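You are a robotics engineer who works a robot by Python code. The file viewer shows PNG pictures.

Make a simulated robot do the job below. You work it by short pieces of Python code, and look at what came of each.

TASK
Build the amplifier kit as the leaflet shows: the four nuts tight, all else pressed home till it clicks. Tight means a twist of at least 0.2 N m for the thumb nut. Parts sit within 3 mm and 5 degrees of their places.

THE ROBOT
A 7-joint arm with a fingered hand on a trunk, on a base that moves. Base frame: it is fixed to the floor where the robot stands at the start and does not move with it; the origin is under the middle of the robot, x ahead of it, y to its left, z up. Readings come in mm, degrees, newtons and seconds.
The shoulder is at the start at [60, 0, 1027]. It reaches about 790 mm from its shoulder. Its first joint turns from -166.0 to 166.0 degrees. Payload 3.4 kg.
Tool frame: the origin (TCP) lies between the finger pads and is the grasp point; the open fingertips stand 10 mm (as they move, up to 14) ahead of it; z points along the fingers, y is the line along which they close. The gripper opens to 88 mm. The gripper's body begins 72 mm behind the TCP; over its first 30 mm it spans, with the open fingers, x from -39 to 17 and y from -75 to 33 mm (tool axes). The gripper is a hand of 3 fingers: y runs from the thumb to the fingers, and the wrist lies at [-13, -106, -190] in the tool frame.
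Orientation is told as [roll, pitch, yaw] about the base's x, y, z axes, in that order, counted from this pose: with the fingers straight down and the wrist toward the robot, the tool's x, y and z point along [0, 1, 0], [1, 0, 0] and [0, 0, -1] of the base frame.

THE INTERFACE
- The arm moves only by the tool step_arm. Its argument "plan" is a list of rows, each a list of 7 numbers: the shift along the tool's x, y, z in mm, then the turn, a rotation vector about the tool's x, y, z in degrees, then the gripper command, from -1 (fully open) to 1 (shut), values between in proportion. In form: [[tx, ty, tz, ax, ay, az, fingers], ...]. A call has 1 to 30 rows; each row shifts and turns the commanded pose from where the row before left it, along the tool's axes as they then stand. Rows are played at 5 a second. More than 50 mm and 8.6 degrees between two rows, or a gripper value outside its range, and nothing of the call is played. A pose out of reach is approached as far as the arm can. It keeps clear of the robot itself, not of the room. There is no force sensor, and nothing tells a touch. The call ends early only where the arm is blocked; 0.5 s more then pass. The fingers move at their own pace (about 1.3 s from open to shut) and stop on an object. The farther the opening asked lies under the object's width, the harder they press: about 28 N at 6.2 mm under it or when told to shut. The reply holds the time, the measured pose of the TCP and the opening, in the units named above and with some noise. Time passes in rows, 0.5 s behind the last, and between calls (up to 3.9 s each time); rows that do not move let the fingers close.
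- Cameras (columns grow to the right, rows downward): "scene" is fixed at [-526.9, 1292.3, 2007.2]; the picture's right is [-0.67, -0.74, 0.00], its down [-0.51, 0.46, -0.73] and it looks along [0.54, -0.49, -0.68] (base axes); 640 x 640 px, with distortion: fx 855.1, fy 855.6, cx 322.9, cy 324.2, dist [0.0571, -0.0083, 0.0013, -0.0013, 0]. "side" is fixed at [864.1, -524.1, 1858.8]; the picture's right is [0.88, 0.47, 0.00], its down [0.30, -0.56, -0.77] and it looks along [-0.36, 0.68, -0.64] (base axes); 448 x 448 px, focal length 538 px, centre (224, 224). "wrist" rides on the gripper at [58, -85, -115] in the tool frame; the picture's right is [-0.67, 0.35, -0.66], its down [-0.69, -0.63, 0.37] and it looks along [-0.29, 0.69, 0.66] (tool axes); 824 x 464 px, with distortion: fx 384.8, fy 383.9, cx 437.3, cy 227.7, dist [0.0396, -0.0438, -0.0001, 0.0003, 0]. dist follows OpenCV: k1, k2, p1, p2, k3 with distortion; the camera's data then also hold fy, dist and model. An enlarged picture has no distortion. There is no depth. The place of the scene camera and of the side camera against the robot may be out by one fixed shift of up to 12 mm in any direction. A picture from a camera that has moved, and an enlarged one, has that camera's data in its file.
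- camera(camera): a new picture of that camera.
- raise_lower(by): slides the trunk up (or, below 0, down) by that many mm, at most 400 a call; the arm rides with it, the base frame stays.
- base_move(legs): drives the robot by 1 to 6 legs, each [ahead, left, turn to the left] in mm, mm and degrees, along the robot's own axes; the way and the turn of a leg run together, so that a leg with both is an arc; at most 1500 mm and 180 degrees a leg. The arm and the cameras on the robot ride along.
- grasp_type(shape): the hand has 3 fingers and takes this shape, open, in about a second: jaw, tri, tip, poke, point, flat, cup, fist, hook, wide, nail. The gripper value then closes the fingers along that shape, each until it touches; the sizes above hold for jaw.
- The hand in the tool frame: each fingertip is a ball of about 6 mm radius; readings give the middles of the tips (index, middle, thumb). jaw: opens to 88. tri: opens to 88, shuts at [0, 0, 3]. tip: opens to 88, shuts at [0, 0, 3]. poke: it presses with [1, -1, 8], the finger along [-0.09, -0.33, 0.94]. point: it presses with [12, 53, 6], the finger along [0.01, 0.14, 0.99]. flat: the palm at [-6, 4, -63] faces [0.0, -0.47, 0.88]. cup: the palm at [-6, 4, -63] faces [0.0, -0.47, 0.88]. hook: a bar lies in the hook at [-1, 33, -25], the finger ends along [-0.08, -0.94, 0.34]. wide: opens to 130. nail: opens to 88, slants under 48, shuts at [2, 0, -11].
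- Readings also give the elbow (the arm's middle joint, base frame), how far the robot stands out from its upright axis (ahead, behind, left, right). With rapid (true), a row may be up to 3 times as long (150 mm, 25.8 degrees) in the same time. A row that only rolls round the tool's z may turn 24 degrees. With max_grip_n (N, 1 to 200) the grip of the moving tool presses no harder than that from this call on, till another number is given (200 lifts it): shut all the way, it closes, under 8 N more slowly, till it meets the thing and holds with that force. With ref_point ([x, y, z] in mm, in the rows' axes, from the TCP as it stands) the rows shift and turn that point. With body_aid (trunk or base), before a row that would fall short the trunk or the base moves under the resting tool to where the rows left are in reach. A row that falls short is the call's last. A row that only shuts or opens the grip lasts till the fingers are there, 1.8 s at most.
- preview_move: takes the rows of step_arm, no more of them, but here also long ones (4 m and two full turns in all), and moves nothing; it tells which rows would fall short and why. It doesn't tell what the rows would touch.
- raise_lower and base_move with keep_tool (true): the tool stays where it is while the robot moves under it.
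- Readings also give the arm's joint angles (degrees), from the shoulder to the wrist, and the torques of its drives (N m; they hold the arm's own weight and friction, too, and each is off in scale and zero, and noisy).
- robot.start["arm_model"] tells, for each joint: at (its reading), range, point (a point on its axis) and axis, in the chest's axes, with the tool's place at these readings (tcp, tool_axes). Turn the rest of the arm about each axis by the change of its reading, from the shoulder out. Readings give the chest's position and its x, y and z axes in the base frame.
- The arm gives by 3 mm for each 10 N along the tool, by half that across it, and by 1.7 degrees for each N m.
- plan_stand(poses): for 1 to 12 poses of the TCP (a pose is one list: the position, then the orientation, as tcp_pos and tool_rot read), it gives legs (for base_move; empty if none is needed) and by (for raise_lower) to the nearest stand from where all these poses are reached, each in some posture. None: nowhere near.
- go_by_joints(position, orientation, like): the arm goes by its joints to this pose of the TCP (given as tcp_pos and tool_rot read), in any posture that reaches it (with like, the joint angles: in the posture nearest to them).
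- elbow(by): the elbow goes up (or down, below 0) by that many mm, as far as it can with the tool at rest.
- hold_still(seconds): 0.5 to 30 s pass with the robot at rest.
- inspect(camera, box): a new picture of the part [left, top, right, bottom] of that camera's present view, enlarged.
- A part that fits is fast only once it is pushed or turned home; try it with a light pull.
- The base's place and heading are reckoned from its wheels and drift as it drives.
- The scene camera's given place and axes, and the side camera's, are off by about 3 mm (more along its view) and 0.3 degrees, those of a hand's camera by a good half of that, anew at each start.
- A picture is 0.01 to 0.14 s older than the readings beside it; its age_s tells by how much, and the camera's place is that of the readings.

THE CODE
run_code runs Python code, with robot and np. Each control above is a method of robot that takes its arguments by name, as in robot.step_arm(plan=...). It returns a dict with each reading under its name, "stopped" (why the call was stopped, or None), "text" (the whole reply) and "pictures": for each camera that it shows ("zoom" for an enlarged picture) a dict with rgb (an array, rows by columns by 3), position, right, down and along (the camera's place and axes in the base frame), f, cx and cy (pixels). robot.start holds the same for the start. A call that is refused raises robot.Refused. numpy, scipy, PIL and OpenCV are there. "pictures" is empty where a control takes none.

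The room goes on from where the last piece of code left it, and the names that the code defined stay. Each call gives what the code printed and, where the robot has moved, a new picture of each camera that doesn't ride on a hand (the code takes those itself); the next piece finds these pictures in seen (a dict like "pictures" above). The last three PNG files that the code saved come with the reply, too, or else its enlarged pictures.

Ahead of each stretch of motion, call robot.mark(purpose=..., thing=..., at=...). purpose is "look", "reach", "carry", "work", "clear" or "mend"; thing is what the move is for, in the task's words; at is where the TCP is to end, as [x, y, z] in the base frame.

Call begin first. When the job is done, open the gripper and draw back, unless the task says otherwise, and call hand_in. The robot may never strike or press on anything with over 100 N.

Request:
begin()

```text
The code runs in /workdir/runs/start0.
time: 0.0
tcp_pos: [371.1, -66.1, 1127.3]
tool_rot: [0.0, -0.1, 0.0]
gripper_width: 87.2
shape: jaw
fingertips: [[4.5, 49.2, 2.4], [-8.7, 50.0, 3.8], [-0.2, -50.2, 0.2]]
joint angles: [5.6, -27.9, -10.4, 115.6, 5.9, 56.3, -18.1]
joint torques: [-0.14, -1.53, -0.22, -4.15, 0.09, -0.45, 0.05]
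elbow: [-33.7, 2.5, 1271.4]
trunk travel left (down, up): [-500.0, 90.0]
robot x, y, heading: [0.1, -1.8, 0.1]
stands out: [435.0, 245.0, 241.0, 237.0]
chest position: [-1.0, 0.7, 1026.6]
chest axes: [[1.0, 0.0, 0.0008], [0.0, 1.0, -0.0005], [-0.0008, 0.0005, 1.0]]
at 0 s; pictures: scene, side
```

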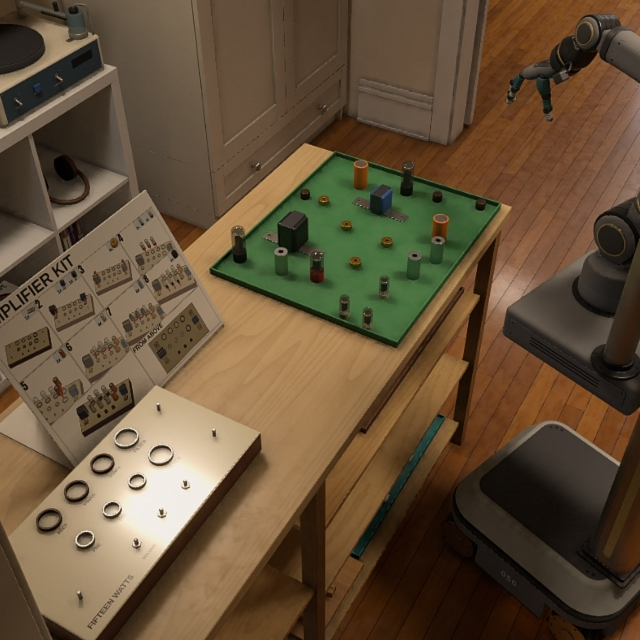

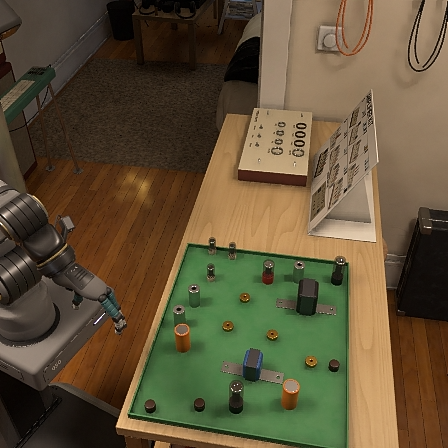

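```python
print(robot.start.keys())
print(robot.start['arm_model'])
for k,v in robot.start['pictures'].items():
    print(k,{a:b for a,b in v.items() if a!='rgb'})
from PIL import Image
def save(p,name): Image.fromarray(p['rgb']).save(name)
r=robot.inspect(camera='scene',box=[0,185,230,470])
print(r['text']); z=r['pictures']['zoom']; print(z['rgb'].shape); save(z,'a.png')
r=robot.inspect(camera='scene',box=[0,380,270,640]); save(r['pictures']['zoom'],'b.png')
r=robot.inspect(camera='scene',box=[205,140,515,350]); save(r['pictures']['zoom'],'c.png')
```

```text
dict_keys(['stopped', 'text', 'time', 'tcp_pos', 'tool_rot', 'gripper_width', 'shape', 'fingertips', 'joint angles', 'joint torques', 'elbow', 'trunk travel left (down, up)', 'robot x, y, heading', 'stands out', 'chest position', 'chest axes', 'pictures', 'arm_model'])
{'at': [5.62, -27.93, -10.38, 115.61, 5.92, 56.34, -18.08], 'range': [[-164.0, 164.0], [-84.0, 118.0], [-147.0, 147.0], [2.0, 147.0], [-164.0, 164.0], [-115.0, 115.0], [-172.0, 172.0]], 'point': [[60.7, -0.4, -153.2], [60.8, -0.5, 0.3], [24.4, 3.1, 69.4], [-31.4, 2.3, 246.2], [62.8, -25.9, 283.6], [266.7, -80.5, 290.5], [308.8, -80.4, 234.5]], 'axis': [[-0.0008, 0.0005, -1.0], [0.098, 0.9952, 0.0004], [-0.4654, 0.0455, 0.8839], [0.2549, 0.9633, 0.0847], [0.9655, -0.2584, 0.0327], [0.248, 0.9505, 0.187], [0.6012, 0.0003, -0.7991]], 'slides': [False, False, False, False, False, False, False], 'tcp': [372.5, -67.7, 100.6], 'tool_axes': [[0.0001, 1.0, 0.0005], [1.0, -0.0001, -0.0008], [-0.0008, 0.0005, -1.0]]}
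scene {'position': array([-526.9, 1292.3, 2007.2]), 'right': array([-0.668 , -0.7442,  0.    ]), 'down': array([-0.5072,  0.4553, -0.7317]), 'along': array([ 0.5445, -0.4888, -0.6816]), 'f': 855.1, 'cx': 322.9, 'cy': 324.2, 'fy': 855.6, 'dist': array([ 0.0571, -0.0083,  0.0013, -0.0013,  0.    ]), 'model': 'radial', 'age_s': 0.114}
wrist {'position': array([ 284.4,   -8.6, 1242.7]), 'right': array([ 0.3472, -0.6698,  0.6563]), 'down': array([-0.6299, -0.685 , -0.366 ]), 'along': array([ 0.6948, -0.2863, -0.6598]), 'f': 384.8, 'cx': 437.3, 'cy': 227.7, 'fy': 383.9, 'dist': array([ 0.0396, -0.0438, -0.0001,  0.0003,  0.    ]), 'model': 'radial', 'age_s': 0.101}
side {'position': array([ 864.1, -524.1, 1858.8]), 'right': array([0.8817, 0.4718, 0.    ]), 'down': array([ 0.3015, -0.5633, -0.7693]), 'along': array([-0.363 ,  0.6783, -0.6389]), 'f': 538.1, 'cx': 224.0, 'cy': 224.0, 'age_s': 0.102}
2.25 times; it has an f, cx and cy of its own
(640, 640, 3)
at 0 s; pictures: a.png, b.png, c.png
```

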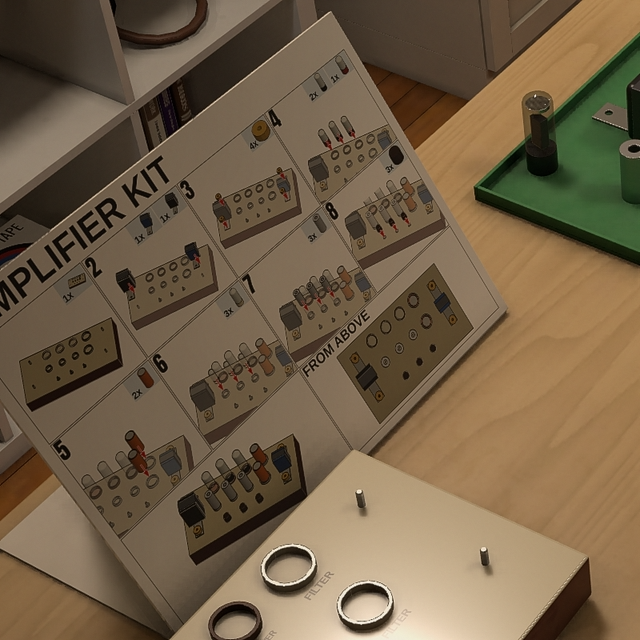

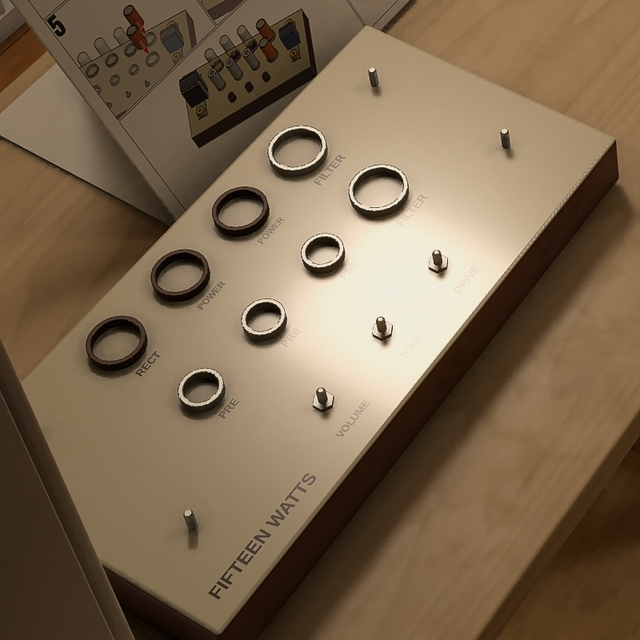

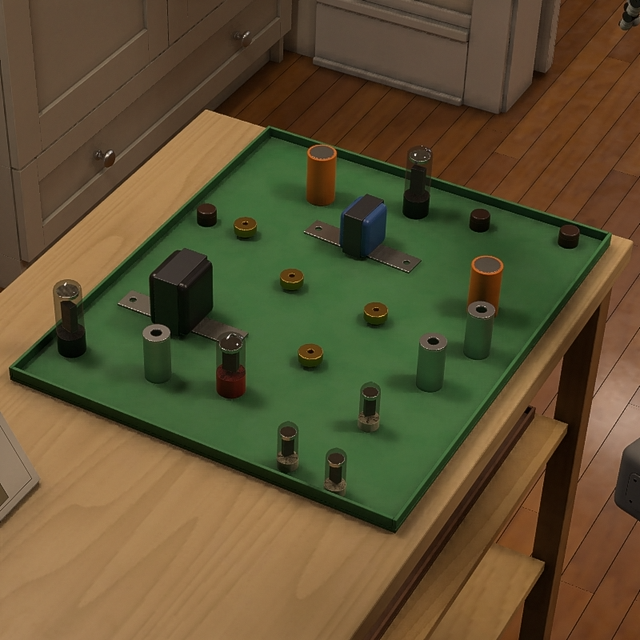

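```python
import cv2
def zoom(cam,box):
    return robot.inspect(camera=cam,box=[int(b) for b in box])['pictures']['zoom']
def proj(p,X):
    X=np.atleast_2d(np.array(X,float))-p['position']
    x=X@p['right'];y=X@p['down'];z=X@p['along']
    x=x/z;y=y/z
    if 'dist' in p and p['dist'] is not None:
        k1,k2,p1,p2,k3=p['dist'];r2=x*x+y*y
        rad=1+k1*r2+k2*r2*r2+k3*r2**3
        x,y=x*rad+2*p1*x*y+p2*(r2+2*x*x),y*rad+p1*(r2+2*y*y)+2*p2*x*y
    return np.stack([p['cx']+p['f']*x,p['cy']+p.get('fy',p['f'])*y],-1)
def ray(p,uv):
    x=(uv[0]-p['cx'])/p['f'];y=(uv[1]-p['cy'])/p.get('fy',p['f'])
    if 'dist' in p and p['dist'] is not None:
        q=cv2.undistortPoints(np.array([[[x,y]]],float),np.eye(3),np.array(p['dist'],float))[0,0];x,y=q
    d=p['along']+x*p['right']+y*p['down']
    return d/np.linalg.norm(d)
def onz(p,uv,z):
    d=ray(p,uv);return p['position']+d*(z-p['position'][2])/d[2]
def tri(*obs):
    A=np.zeros((3,3));b=np.zeros(3)
    for p,uv in obs:
        d=ray(p,uv);M=np.eye(3)-np.outer(d,d);A+=M;b+=M@p['position']
    X=np.linalg.solve(A,b)
    return X,[round(float(np.linalg.norm(np.cross(X-p['position'],ray(p,uv)))),1) for p,uv in obs]
S=robot.start['pictures']['scene'];D=robot.start['pictures']['side']
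print({a:b for a,b in z.items() if a!='rgb'})
# leaflet corners
for n,(a,b) in {'TR':((144,189.5),(373,90)),'BR':((224,324),(308,233))}.items():
    print(n,tri((S,a),(D,b)))
zs=[]
for i,box in enumerate([[0,250,100,350],[70,190,170,290],[110,255,215,360]]):
    q=zoom('scene',box); zs.append(q); 
    Image.fromarray(q['rgb']).resize((960,960),Image.LANCZOS).save(f'l{i}.png')
```

```text
{'position': array([-526.9, 1292.3, 2007.2]), 'right': array([-0.668 , -0.7442,  0.    ]), 'down': array([-0.5072,  0.4553, -0.7317]), 'along': array([ 0.5445, -0.4888, -0.6816]), 'f': 1926.2, 'cx': 729.0, 'cy': 312.7, 'age_s': 0.114}
TR (array([ 576.02590656,  737.78384773, 1232.11865204]), [39.8, 39.8])
BR (array([524.29719906, 613.60237228, 858.10801705]), [2.4, 2.4])
at 0 s; pictures: l0.png, l1.png, l2.png
```

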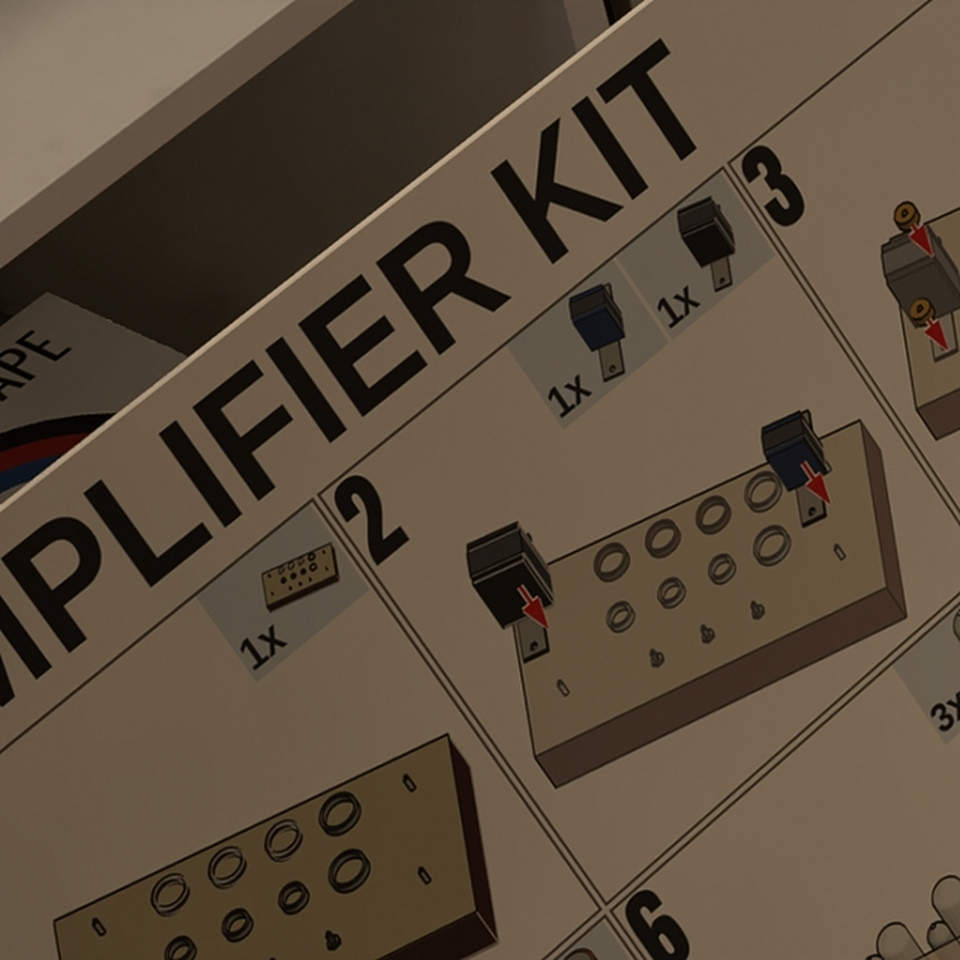

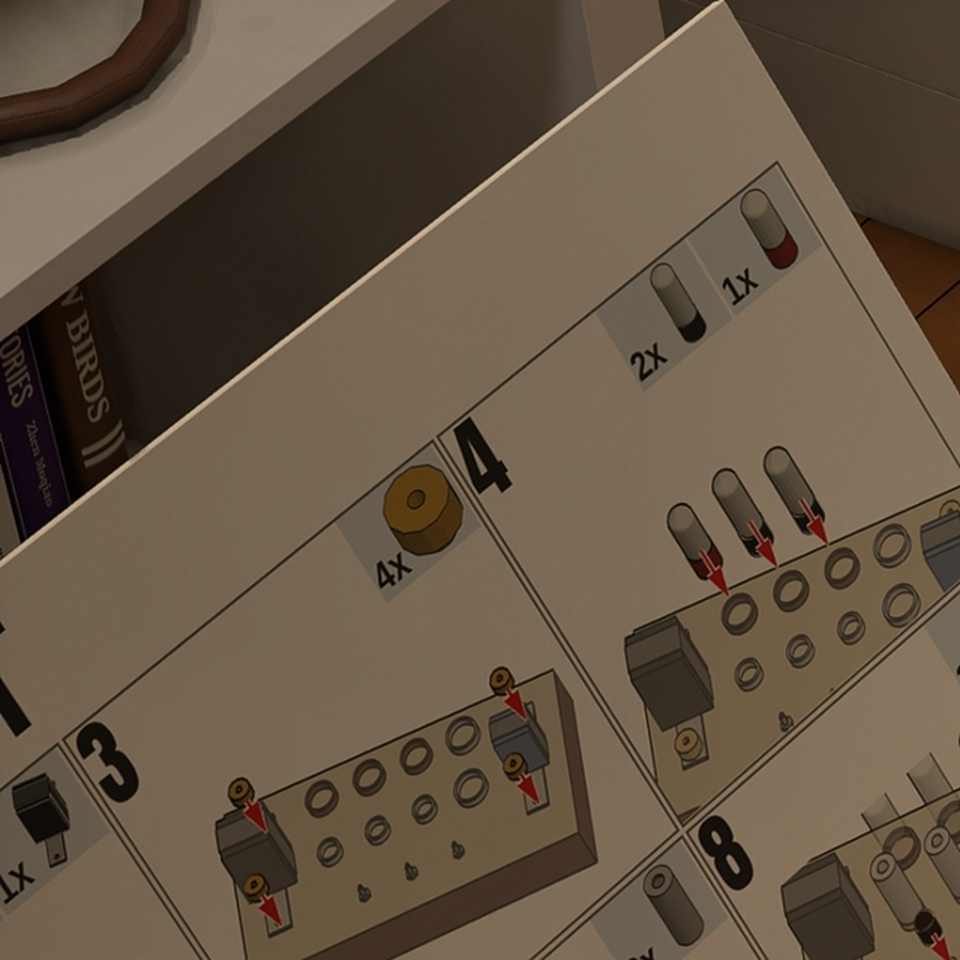

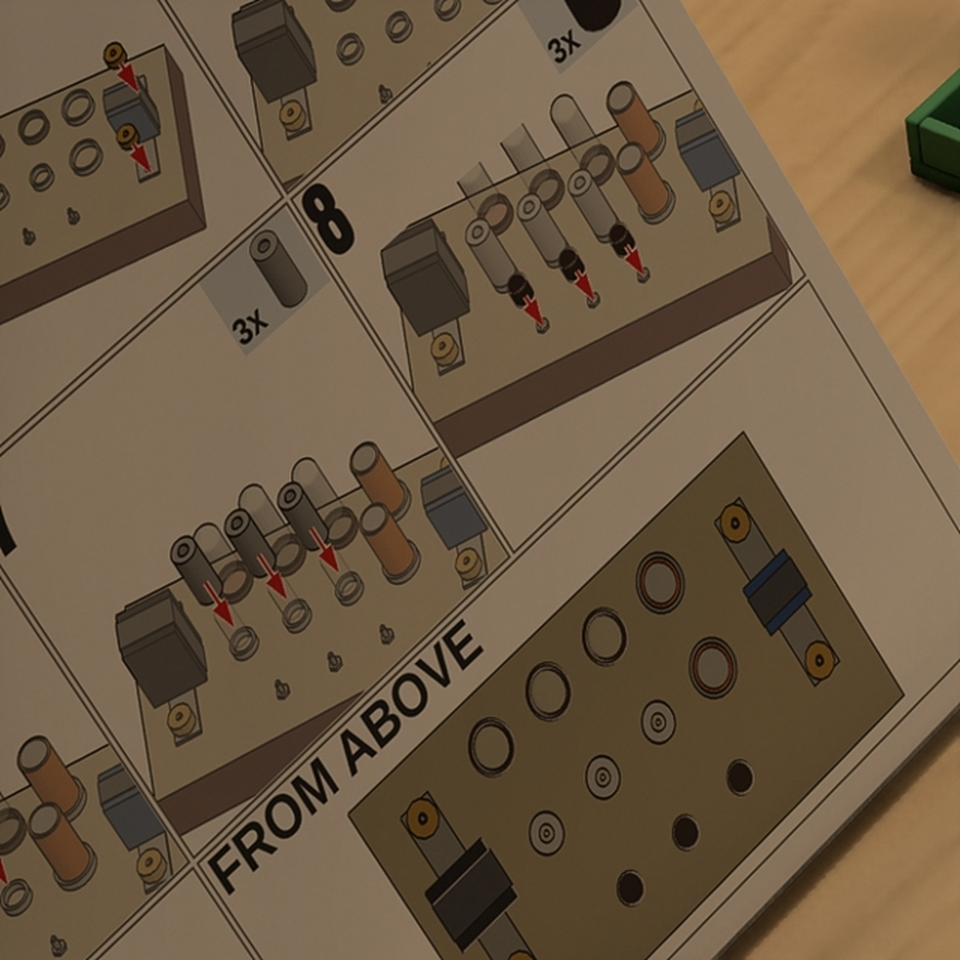

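```python
for i,box in enumerate([[10,335,120,445],[60,305,150,395],[135,295,220,380]]):
    q=zoom('scene',box)
    im=np.clip(q['rgb'].astype(float)*1.6,0,255).astype(np.uint8)
    Image.fromarray(im).resize((960,960),Image.LANCZOS).save(f'l{i}.png')
```

```text
at 0 s; pictures: l0.png, l1.png, l2.png
```

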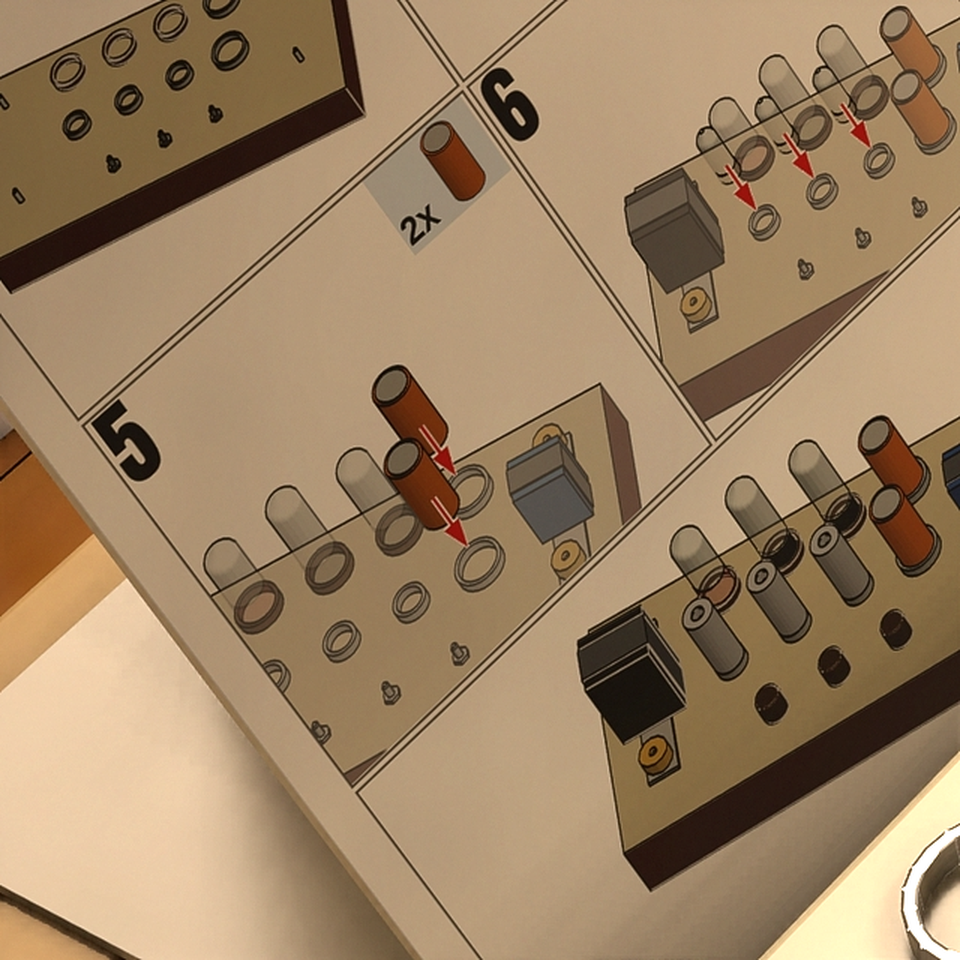

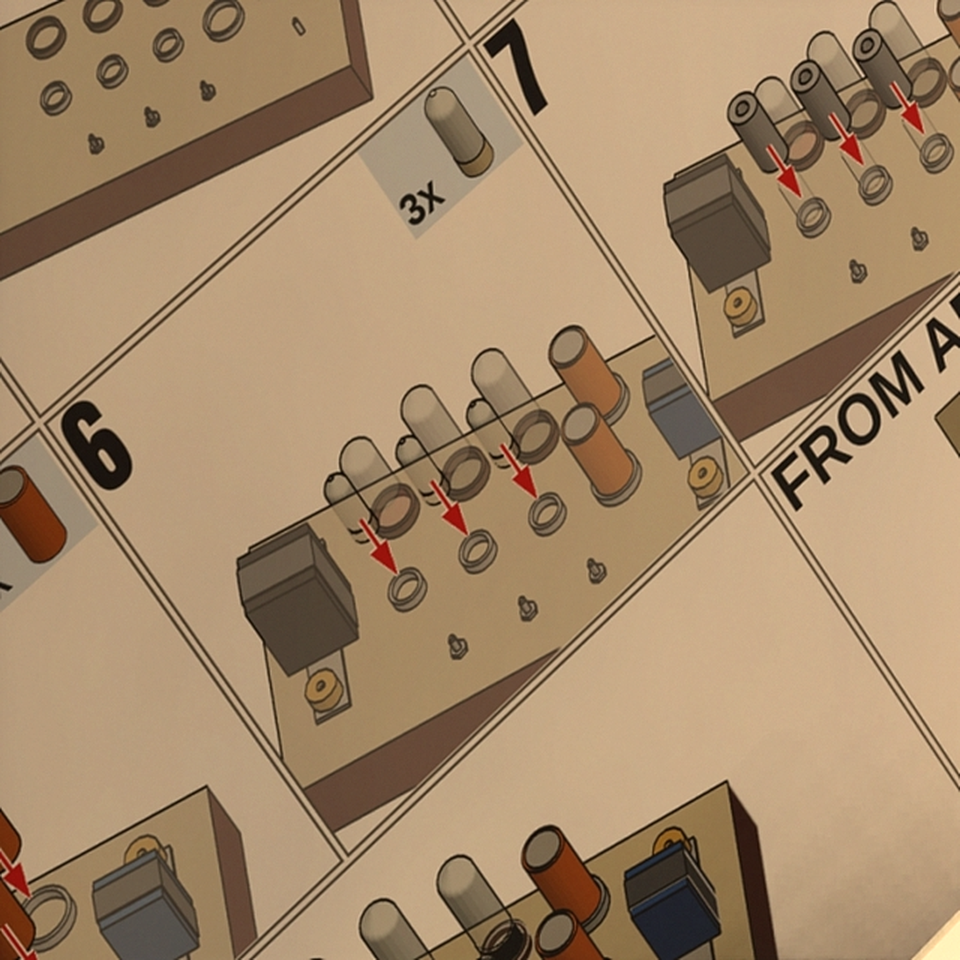

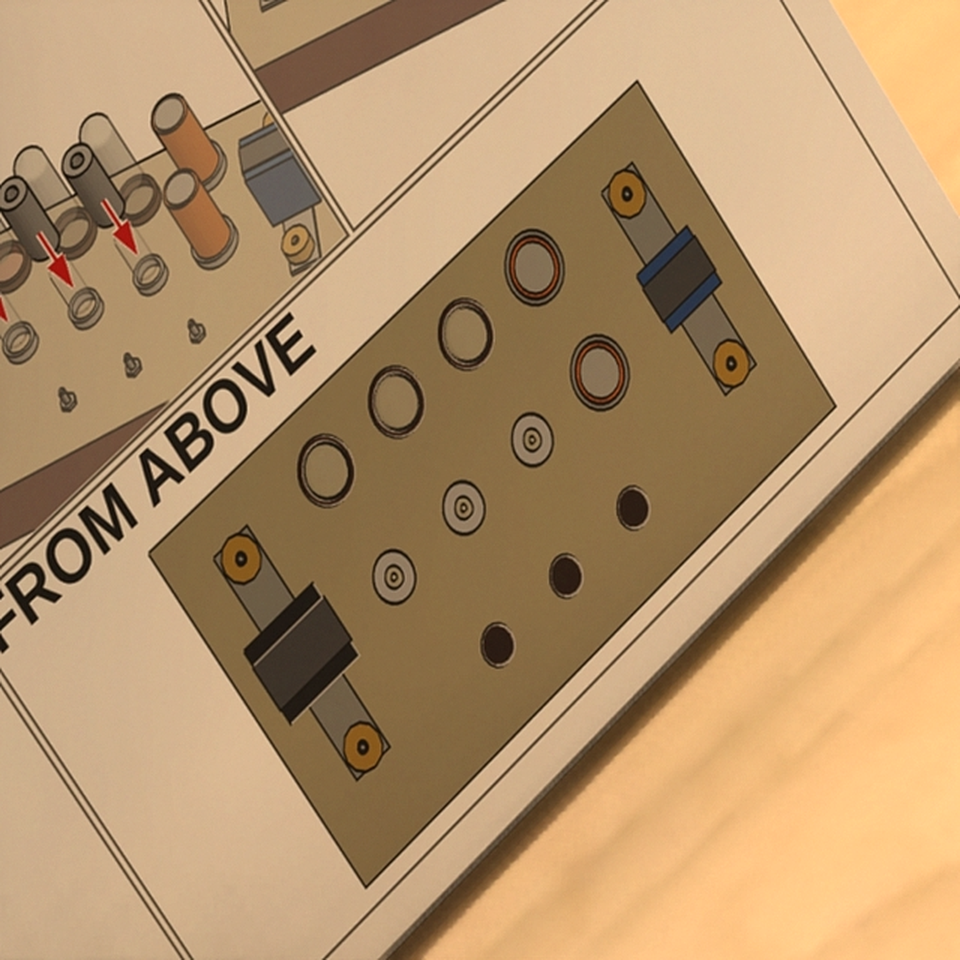

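```python
ZD1=zoom('side',[230,100,320,190]); ZD2=zoom('side',[120,235,360,448])
ZS1=zoom('scene',[0,380,270,640]); 
Image.fromarray(ZD1['rgb']).resize((896,896),Image.LANCZOS).save('a.png')
Image.fromarray(ZD2['rgb']).resize((896,896),Image.LANCZOS).save('b.png')
print(ZD1['rgb'].shape,ZD2['rgb'].shape)
W=robot.camera(camera='wrist')['pictures']['wrist']; save(W,'c.png')
```

```text
(448, 448, 3) (448, 448, 3)
at 0 s; pictures: a.png, b.png, c.png
```

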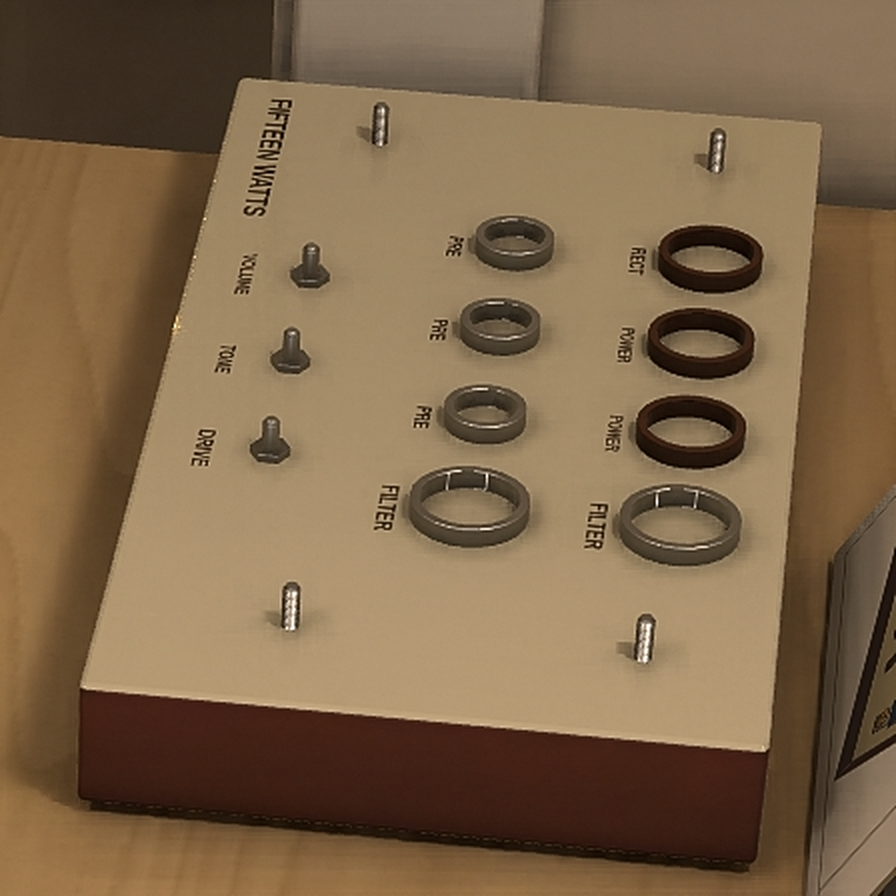

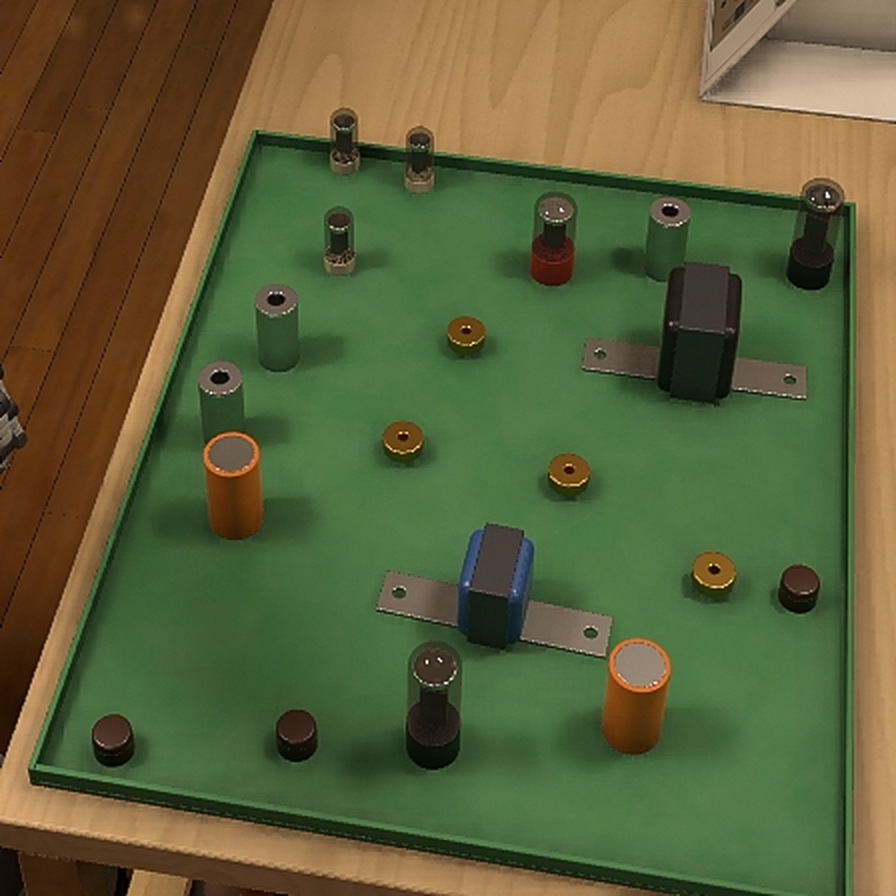

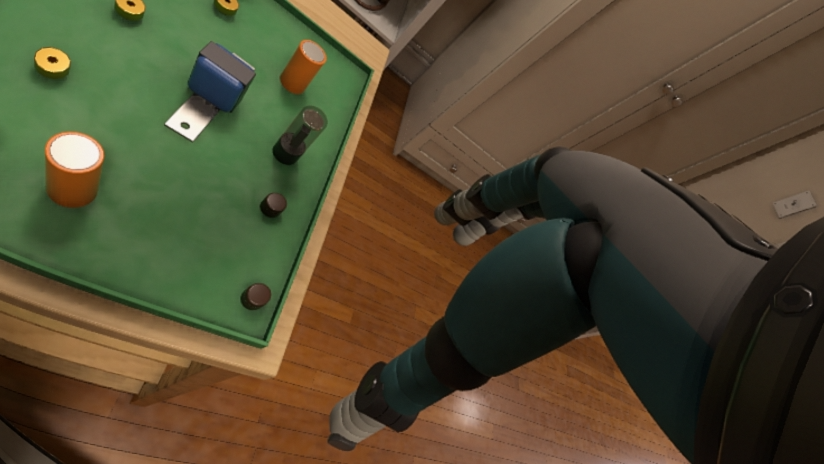

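```python
np.set_printoptions(precision=1,suppress=True,linewidth=150)
ZS2=zoom('scene',[205,140,515,350])
h=lambda u,v:(u/2,v/2)
ch={'studBlueFront':((505,131),(291,586)),'studBlueBack':((373,70),(645,618)),'studBlackFront':((189,513),(380,106)),
'capB':((297,147),(680,514)),'capF':((378,187),(470,496)),'pw2':((240,207),(691,424)),'pw1':((180,271),(701,336)),'rect':((116,341),(710,251)),
'pre3':((323,250),(485,406)),'pre2':((264,316),(500,319)),'pre1':((201,387),(515,235)),
'k3':((436,251),(271,419)),'k2':((381,318),(291,330)),'k1':((321,390),(311,245)),
'cornFR':((615,139),(80,686)),'cornBR':((366,26),(769,748)),'cornFL':((219,634),(240,78))}
CH={}
for k,(a,b) in ch.items():
    X,e=tri((ZS1,a),(ZD1,h(*b)));CH[k]=X;print(k,X,e)
pt={'capA':((321,152),(639,663),(312,52)),'capB':((487,264),(232,453),(75,151)),
'nut1':((245,224),(714,569),None),'nut2':((291,276),(569,470),None),'nut3':((375,310),(403,437),(52,61)),'nut4':((310,352),(466,331),None),
'knob1':((206,210),(799,580),None),'knob2':((480,215),(296,726),(275,202)),'knob3':((569,231),(113,731),(258,294)),
'sh1':((156,332),(669,210),None),'sh2':((433,341),(276,299),None),'sh3':((481,309),(220,377),None),
'blueh1':((408,262),(399,592),(186,125)),'blueh2':((318,230),(591,632),None),'blackh2':((133,300),(790,379),None),
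'trayFL':((394,522),(255,130),None),'trayFR':((610,233),(30,767),(266,344)),'trayBL':((10,368),(855,203),None)}
PT={}
for k,(a,b,c) in pt.items():
    X,e=tri((ZS2,a),(ZD2,h(*b)));PT[k]=X;print(k,X,e, '' if c is None else (onz(W,c,X[2]),tri((ZS2,a),(ZD2,h(*b)),(W,c))))
```

```text
studBlueFront [274.6 814.9 918.1] [0.8, 0.8]
studBlueBack [382.4 851.  918.3] [0.7, 0.7]
studBlackFront [ 164.5 1126.2  916.9] [0.3, 0.3]
capB [364.6 926.6 910.2] [0.5, 0.5]
capF [298.5 904.7 909.7] [0.7, 0.7]
pw2 [346.1 983.  909.4] [0.3, 0.3]
pw1 [ 326.9 1039.7  909.1] [0.2, 0.2]
rect [ 307.  1097.6  908.4] [0.4, 0.4]
pre3 [279.3 961.1 909. ] [0.6, 0.6]
pre2 [ 260.4 1017.7  908.8] [0.4, 0.4]
pre1 [ 241.2 1075.   908.6] [0.5, 0.5]
k3 [223.6 908.5 916.2] [0.3, 0.3]
k2 [204.2 965.  916.1] [0.5, 0.5]
k1 [ 184.9 1022.4  915.7] [0.5, 0.5]
cornFR [229.7 754.6 901.2] [0.6, 0.6]
cornBR [436.3 824.  901.8] [1.2, 1.2]
cornFL [  96.5 1150.   900.7] [0.2, 0.2]
capA [688.5  85.5 923.7] [1.4, 1.4] (array([677. , 100.4, 923.7]), (array([684.5,  93.2, 922.1]), [6.7, 6.3, 9.2]))
capB [420.7 104.6 922.7] [2.1, 2.1] (array([415.3, 119.5, 922.7]), (array([416.8, 111.3, 924.1]), [4.6, 6.9, 7.6]))
nut1 [693.5 196.5 875.2] [1.8, 1.8] 
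nut2 [588.4 224.  874.4] [1.4, 1.4] 
nut3 [486. 199. 874.] [1.5, 1.5] (array([479.9, 212.5, 874. ]), (array([481.9, 204.8, 875.5]), [3.7, 6.5, 7.1]))
nut4 [480.9 297.9 873.7] [1.4, 1.4] 
knob1 [740.8 212.  876.7] [1.1, 1.1] 
knob2 [529.1  -9.2 876.5] [2.1, 2.1] (array([522. ,   7.6, 876.5]), (array([525.6,  -1.4, 875.5]), [6.8, 6.5, 9.4]))
knob3 [442.2 -59.1 876.6] [2.4, 2.4] (array([436.4, -42. , 876.6]), (array([439.1, -51.5, 875.3]), [7.1, 6.1, 9.4]))
sh1 [569.2 426.4 915.2] [0.9, 0.9] 
sh2 [376.1 231.  914.2] [1.8, 1.8] 
sh3 [379.4 157.5 914.6] [1.9, 1.9] 
blueh1 [533.3 101.7 863.7] [2.8, 2.8] (array([528.8, 117.7, 863.7]), (array([529.7, 108.8, 864.8]), [5.8, 7.0, 8.5]))
blueh2 [644.1 131.1 862.3] [2.1, 2.1] 
blackh2 [681.4 368.1 863.1] [1.7, 1.7] 
trayFL [251.9 408.  868.6] [1.3, 1.3] 
trayFR [413.1 -95.8 871.8] [2.1, 2.1] (array([407.6, -77.3, 871.8]), (array([410.1, -87.9, 869.9]), [7.6, 6.1, 10.1]))
trayBL [668.4 539.2 870.8] [1.7, 1.7]
at 0 s; pictures: 015_zoom.png
```

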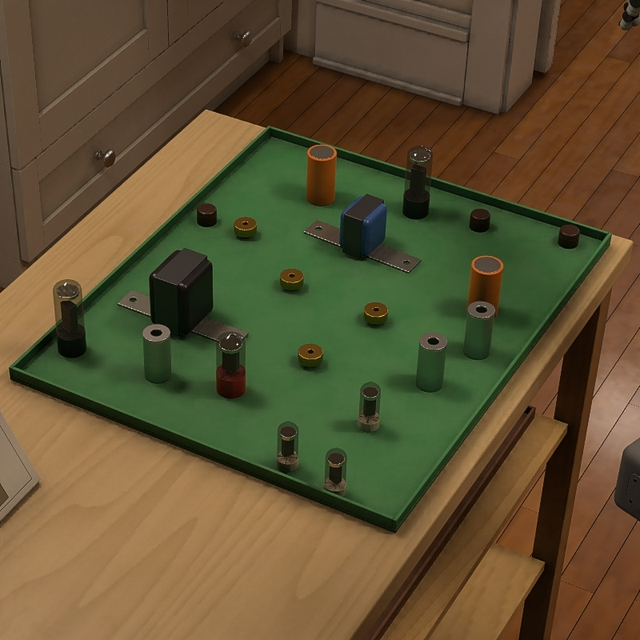

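```python
q=zoom('scene',[490,10,620,140]);Image.fromarray(np.clip(q['rgb']*1.5,0,255).astype(np.uint8)).resize((896,896),Image.LANCZOS).save('a.png');HS0=q
print(proj(q,[[371,-66,1127]]))
q=zoom('side',[50,255,140,345]);Image.fromarray(np.clip(q['rgb']*1.5,0,255).astype(np.uint8)).resize((896,896),Image.LANCZOS).save('b.png');HD0=q
print(proj(q,[[371,-66,1127]])*2)
q=zoom('scene',[380,180,640,640]);Image.fromarray(np.clip(q['rgb']*1.5,0,255).astype(np.uint8)).resize((896,896),Image.LANCZOS).save('c.png');BS0=q
print([m for m in dir(robot) if not m.startswith('_')])
```

```text
[[171.3 506.3]]
[[508.7 565.8]]
['Refused', 'start']
at 0 s; pictures: a.png, b.png, c.png
```

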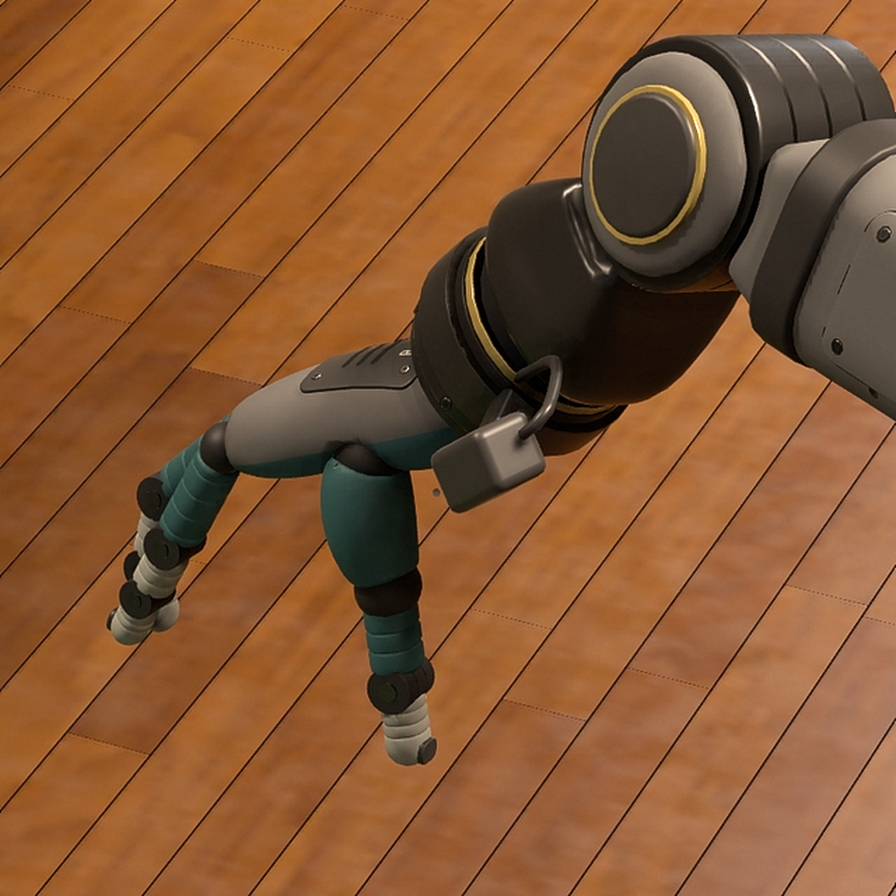

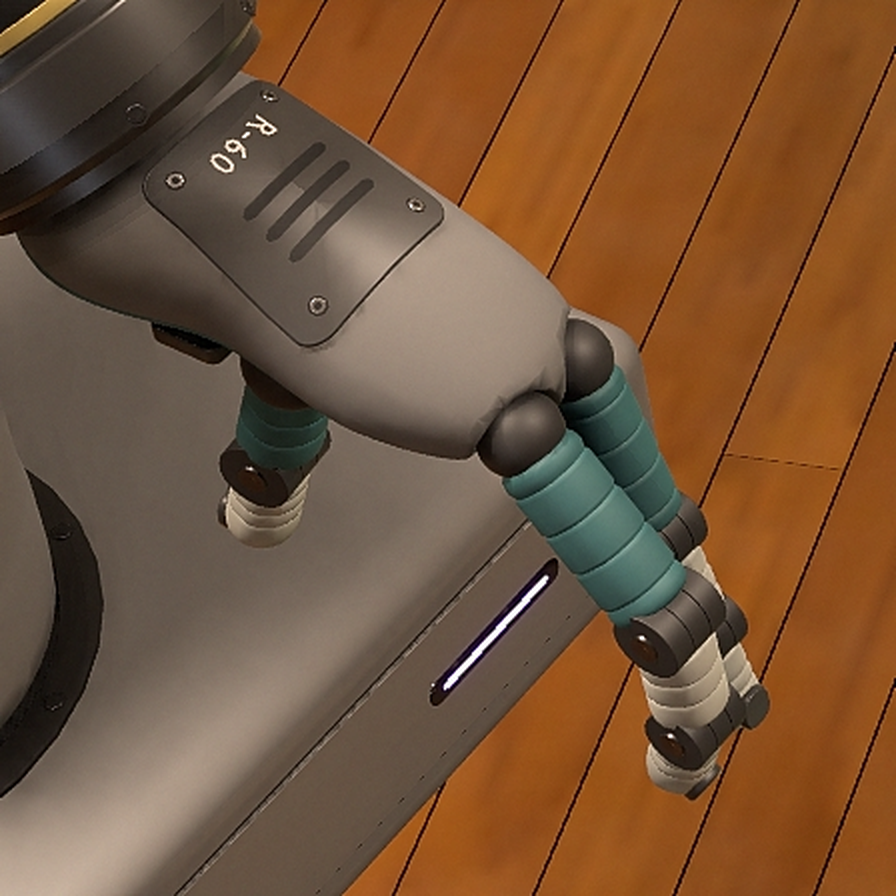

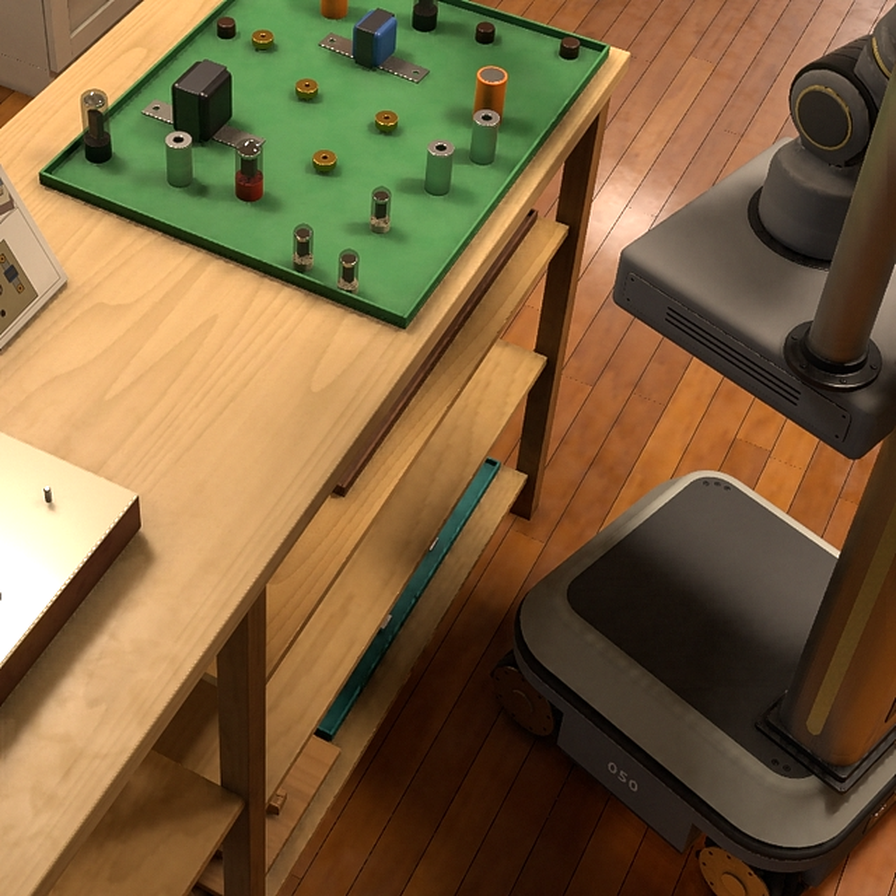

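```python
a=np.arctan2(-(CH['cornFL']-CH['cornFR'])[0],(CH['cornFL']-CH['cornFR'])[1]);print(np.degrees(a))
TA=a
U=np.array([np.cos(a),np.sin(a),0]);V=np.array([-np.sin(a),np.cos(a),0])
def uv(X): X=np.array(X,float);return np.array([X@U,X@V,X[2]])
for k,X in {**CH,**PT}.items(): print(k,uv(X))
s=640/896
print('leg foot',uv(onz(BS0,(531*s,517*s),0)),uv(onz(BS0,(512*s,512*s),0)))
print('table corner',uv(onz(BS0,(631*s,50*s),857)),uv(onz(BS0,(265*s,560*s),857)),uv(onz(D,(117,431),857)),uv(onz(D,(226,114),857)))
print('base',onz(BS0,(520*s,610*s),200),onz(BS0,(705*s,472*s),200))
print('platform',onz(BS0,(622*s,252*s),870),onz(BS0,(860*s,425*s),870),onz(BS0,(785*s,140*s),870))
print('leaflet',uv(tri((S,(144,189.5)),(D,(379,163)))[0]),tri((S,(144,189.5)),(D,(379,163)))[1],uv([524.3,613.6,858]))
q=zoom('side',[290,70,400,250]);Image.fromarray(q['rgb']).resize((896,896),Image.LANCZOS).save('a.png');LD=q
q=zoom('side',[0,40,300,340]);Image.fromarray(np.clip(q['rgb']*1.6,0,255).astype(np.uint8)).resize((896,896),Image.LANCZOS).save('b.png');RD=q
```

```text
18.610147736584757
studBlueFront [520.3 684.6 918.1]
studBlueBack [633.9 684.5 918.3]
studBlackFront [ 515.3 1014.8  916.9]
capB [432.1 -35.1 922.7]
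capF [571.6 762.1 909.7]
pw2 [641.7 821.2 909.4]
pw1 [641.7 881.  909.1]
rect [641.2 942.2 908.4]
pre3 [571.4 821.7 909. ]
pre2 [571.5 881.4 908.8]
pre1 [571.6 941.9 908.6]
k3 [501.8 789.6 916.2]
k2 [501.5 849.3 916.1]
k1 [501.5 910.  915.7]
cornFR [458.5 641.8 901.2]
cornBR [676.5 641.7 901.8]
cornFL [ 458.5 1059.1  900.7]
capA [ 679.8 -138.7  923.7]
nut1 [719.9 -35.1 875.2]
nut2 [629.1  24.5 874.4]
nut3 [524.1  33.5 874. ]
nut4 [550.8 128.8 873.7]
knob1 [769.7 -35.5 876.7]
knob2 [ 498.5 -177.6  876.5]
knob3 [ 400.2 -197.1  876.6]
sh1 [675.5 222.5 915.2]
sh2 [430.2  98.9 914.2]
sh3 [409.8  28.2 914.6]
blueh1 [537.8 -73.8 863.7]
blueh2 [652.3 -81.3 862.3]
blackh2 [763.2 131.4 863.1]
trayFL [369.  306.3 868.6]
trayFR [ 360.9 -222.6  871.8]
trayBL [805.5 297.7 870.8]
leg foot [ 355.8 -228.6    0. ] [ 384.9 -223.3    0. ]
table corner [ 338.  -248.1  857. ] [346.3 619.1 857. ] [ 348.5 -254.5  857. ] [ 348.9 1074.8  857. ]
base [223.2 163.8 200. ] [ 206.8 -207.7  200. ]
platform [170.5 173.9 870. ] [-125.1  197.8  870. ] [ 168.5 -102.8  870. ]
leaflet [ 845.8  407.4 1117.2] [0.1, 0.1] [692.7 414.2 858. ]
at 0 s; pictures: a.png, b.png
```

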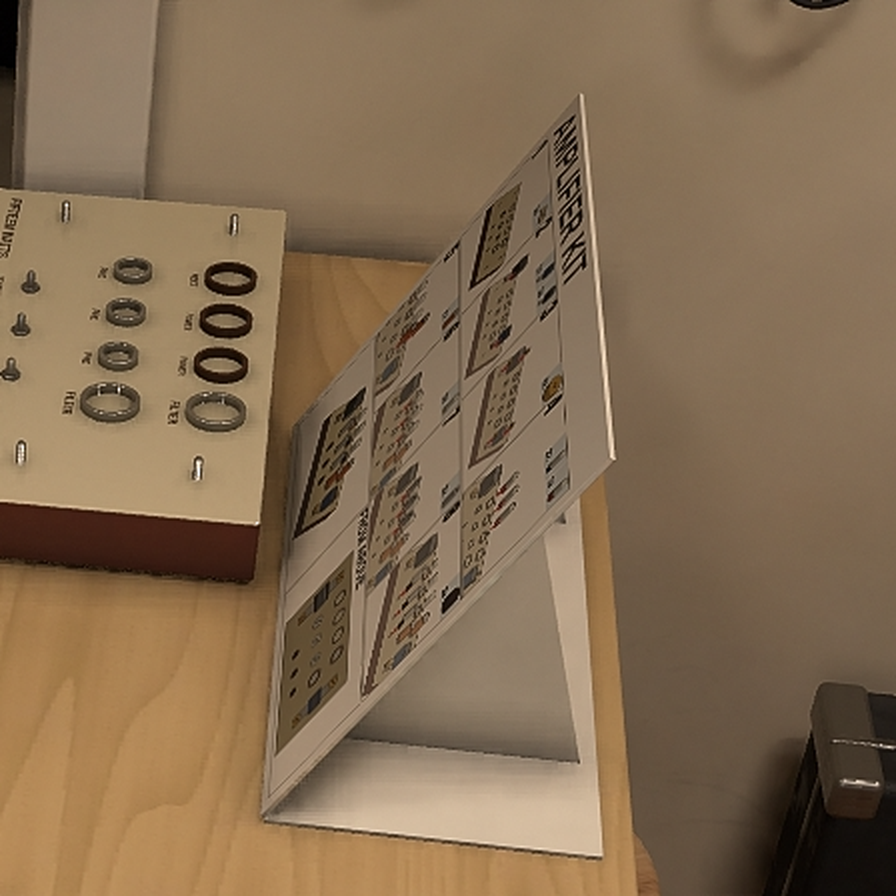

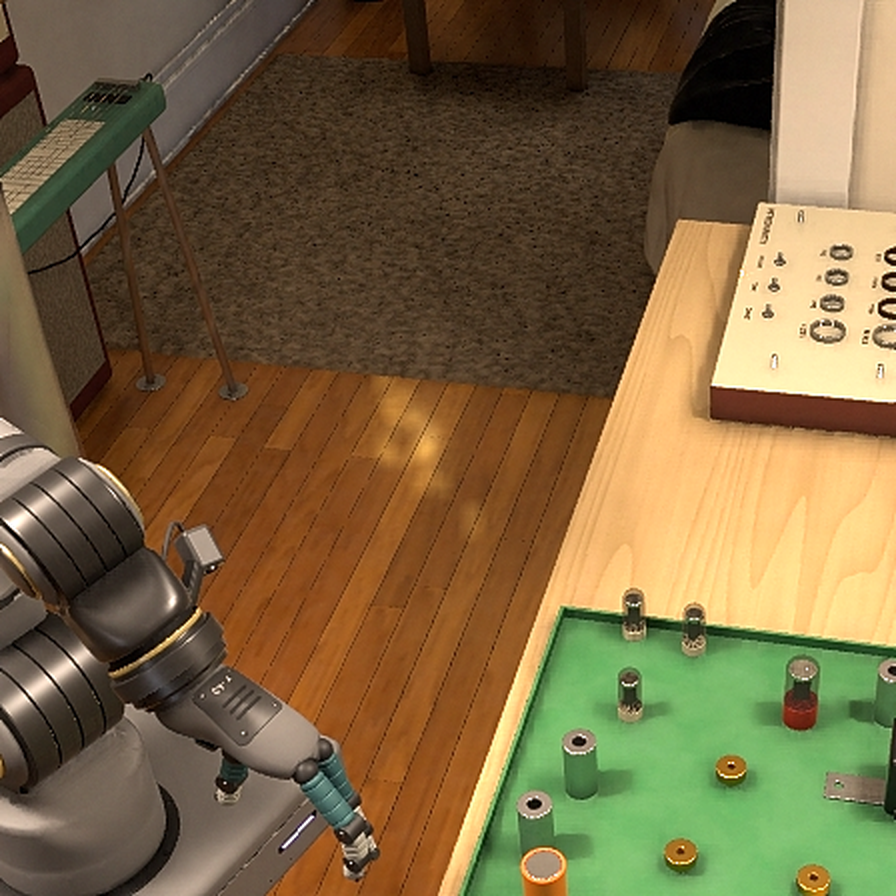

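```python
q=zoom('side',[220,0,448,228]);Image.fromarray(np.clip(q['rgb']*1.2,0,255).astype(np.uint8)).resize((896,896),Image.LANCZOS).save('a.png');WD=q
q=zoom('side',[350,190,448,350]);Image.fromarray(np.clip(q['rgb']*1.8,0,255).astype(np.uint8)).resize((896,896),Image.LANCZOS).save('b.png');WD2=q
q=zoom('scene',[0,490,150,640]);Image.fromarray(np.clip(q['rgb']*1.5,0,255).astype(np.uint8)).resize((896,896),Image.LANCZOS).save('c.png');WS=q
print(uv(S['position']),uv(D['position']))
for p,px in [(D,(262,5)),(D,(261,105)),(D,(287,5)),(D,(283,105)),(S,(1,530)),(S,(45,638))]:
    d=uv(ray(p,px));o=uv(p['position'])
    print(px,[ (o+d*(vv-o[1])/d[1]) for vv in (1080,1120,1160,1200)])
```

```text
[ -86.9 1392.9 2007.2] [ 651.7 -772.5 1858.8]
(262, 5) [array([ 469.4, 1080. , 1271. ]), array([ 465.4, 1120. , 1258.3]), array([ 461.5, 1160. , 1245.6]), array([ 457.6, 1200. , 1232.9])]
(261, 105) [array([ 482.2, 1080. ,  903.9]), array([ 478.6, 1120. ,  883.3]), array([ 474.9, 1160. ,  862.7]), array([ 471.2, 1200. ,  842.1])]
(287, 5) [array([ 552.8, 1080. , 1275.4]), array([ 550.6, 1120. , 1262.8]), array([ 548.5, 1160. , 1250.2]), array([ 546.4, 1200. , 1237.6])]
(283, 105) [array([ 565., 1080.,  911.]), array([ 563.1, 1120. ,  890.5]), array([ 561.3, 1160. ,  870.1]), array([ 559.4, 1200. ,  849.6])]
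(1, 530) [array([ 516.2, 1080. , 1153.1]), array([ 439.1, 1120. , 1262.3]), array([ 362. , 1160. , 1371.5]), array([ 284.8, 1200. , 1480.7])]
(45, 638) [array([ 523.5, 1080. ,  891.4]), array([ 445.5, 1120. , 1034. ]), array([ 367.4, 1160. , 1176.7]), array([ 289.4, 1200. , 1319.3])]
at 0 s; pictures: a.png, b.png, c.png
```

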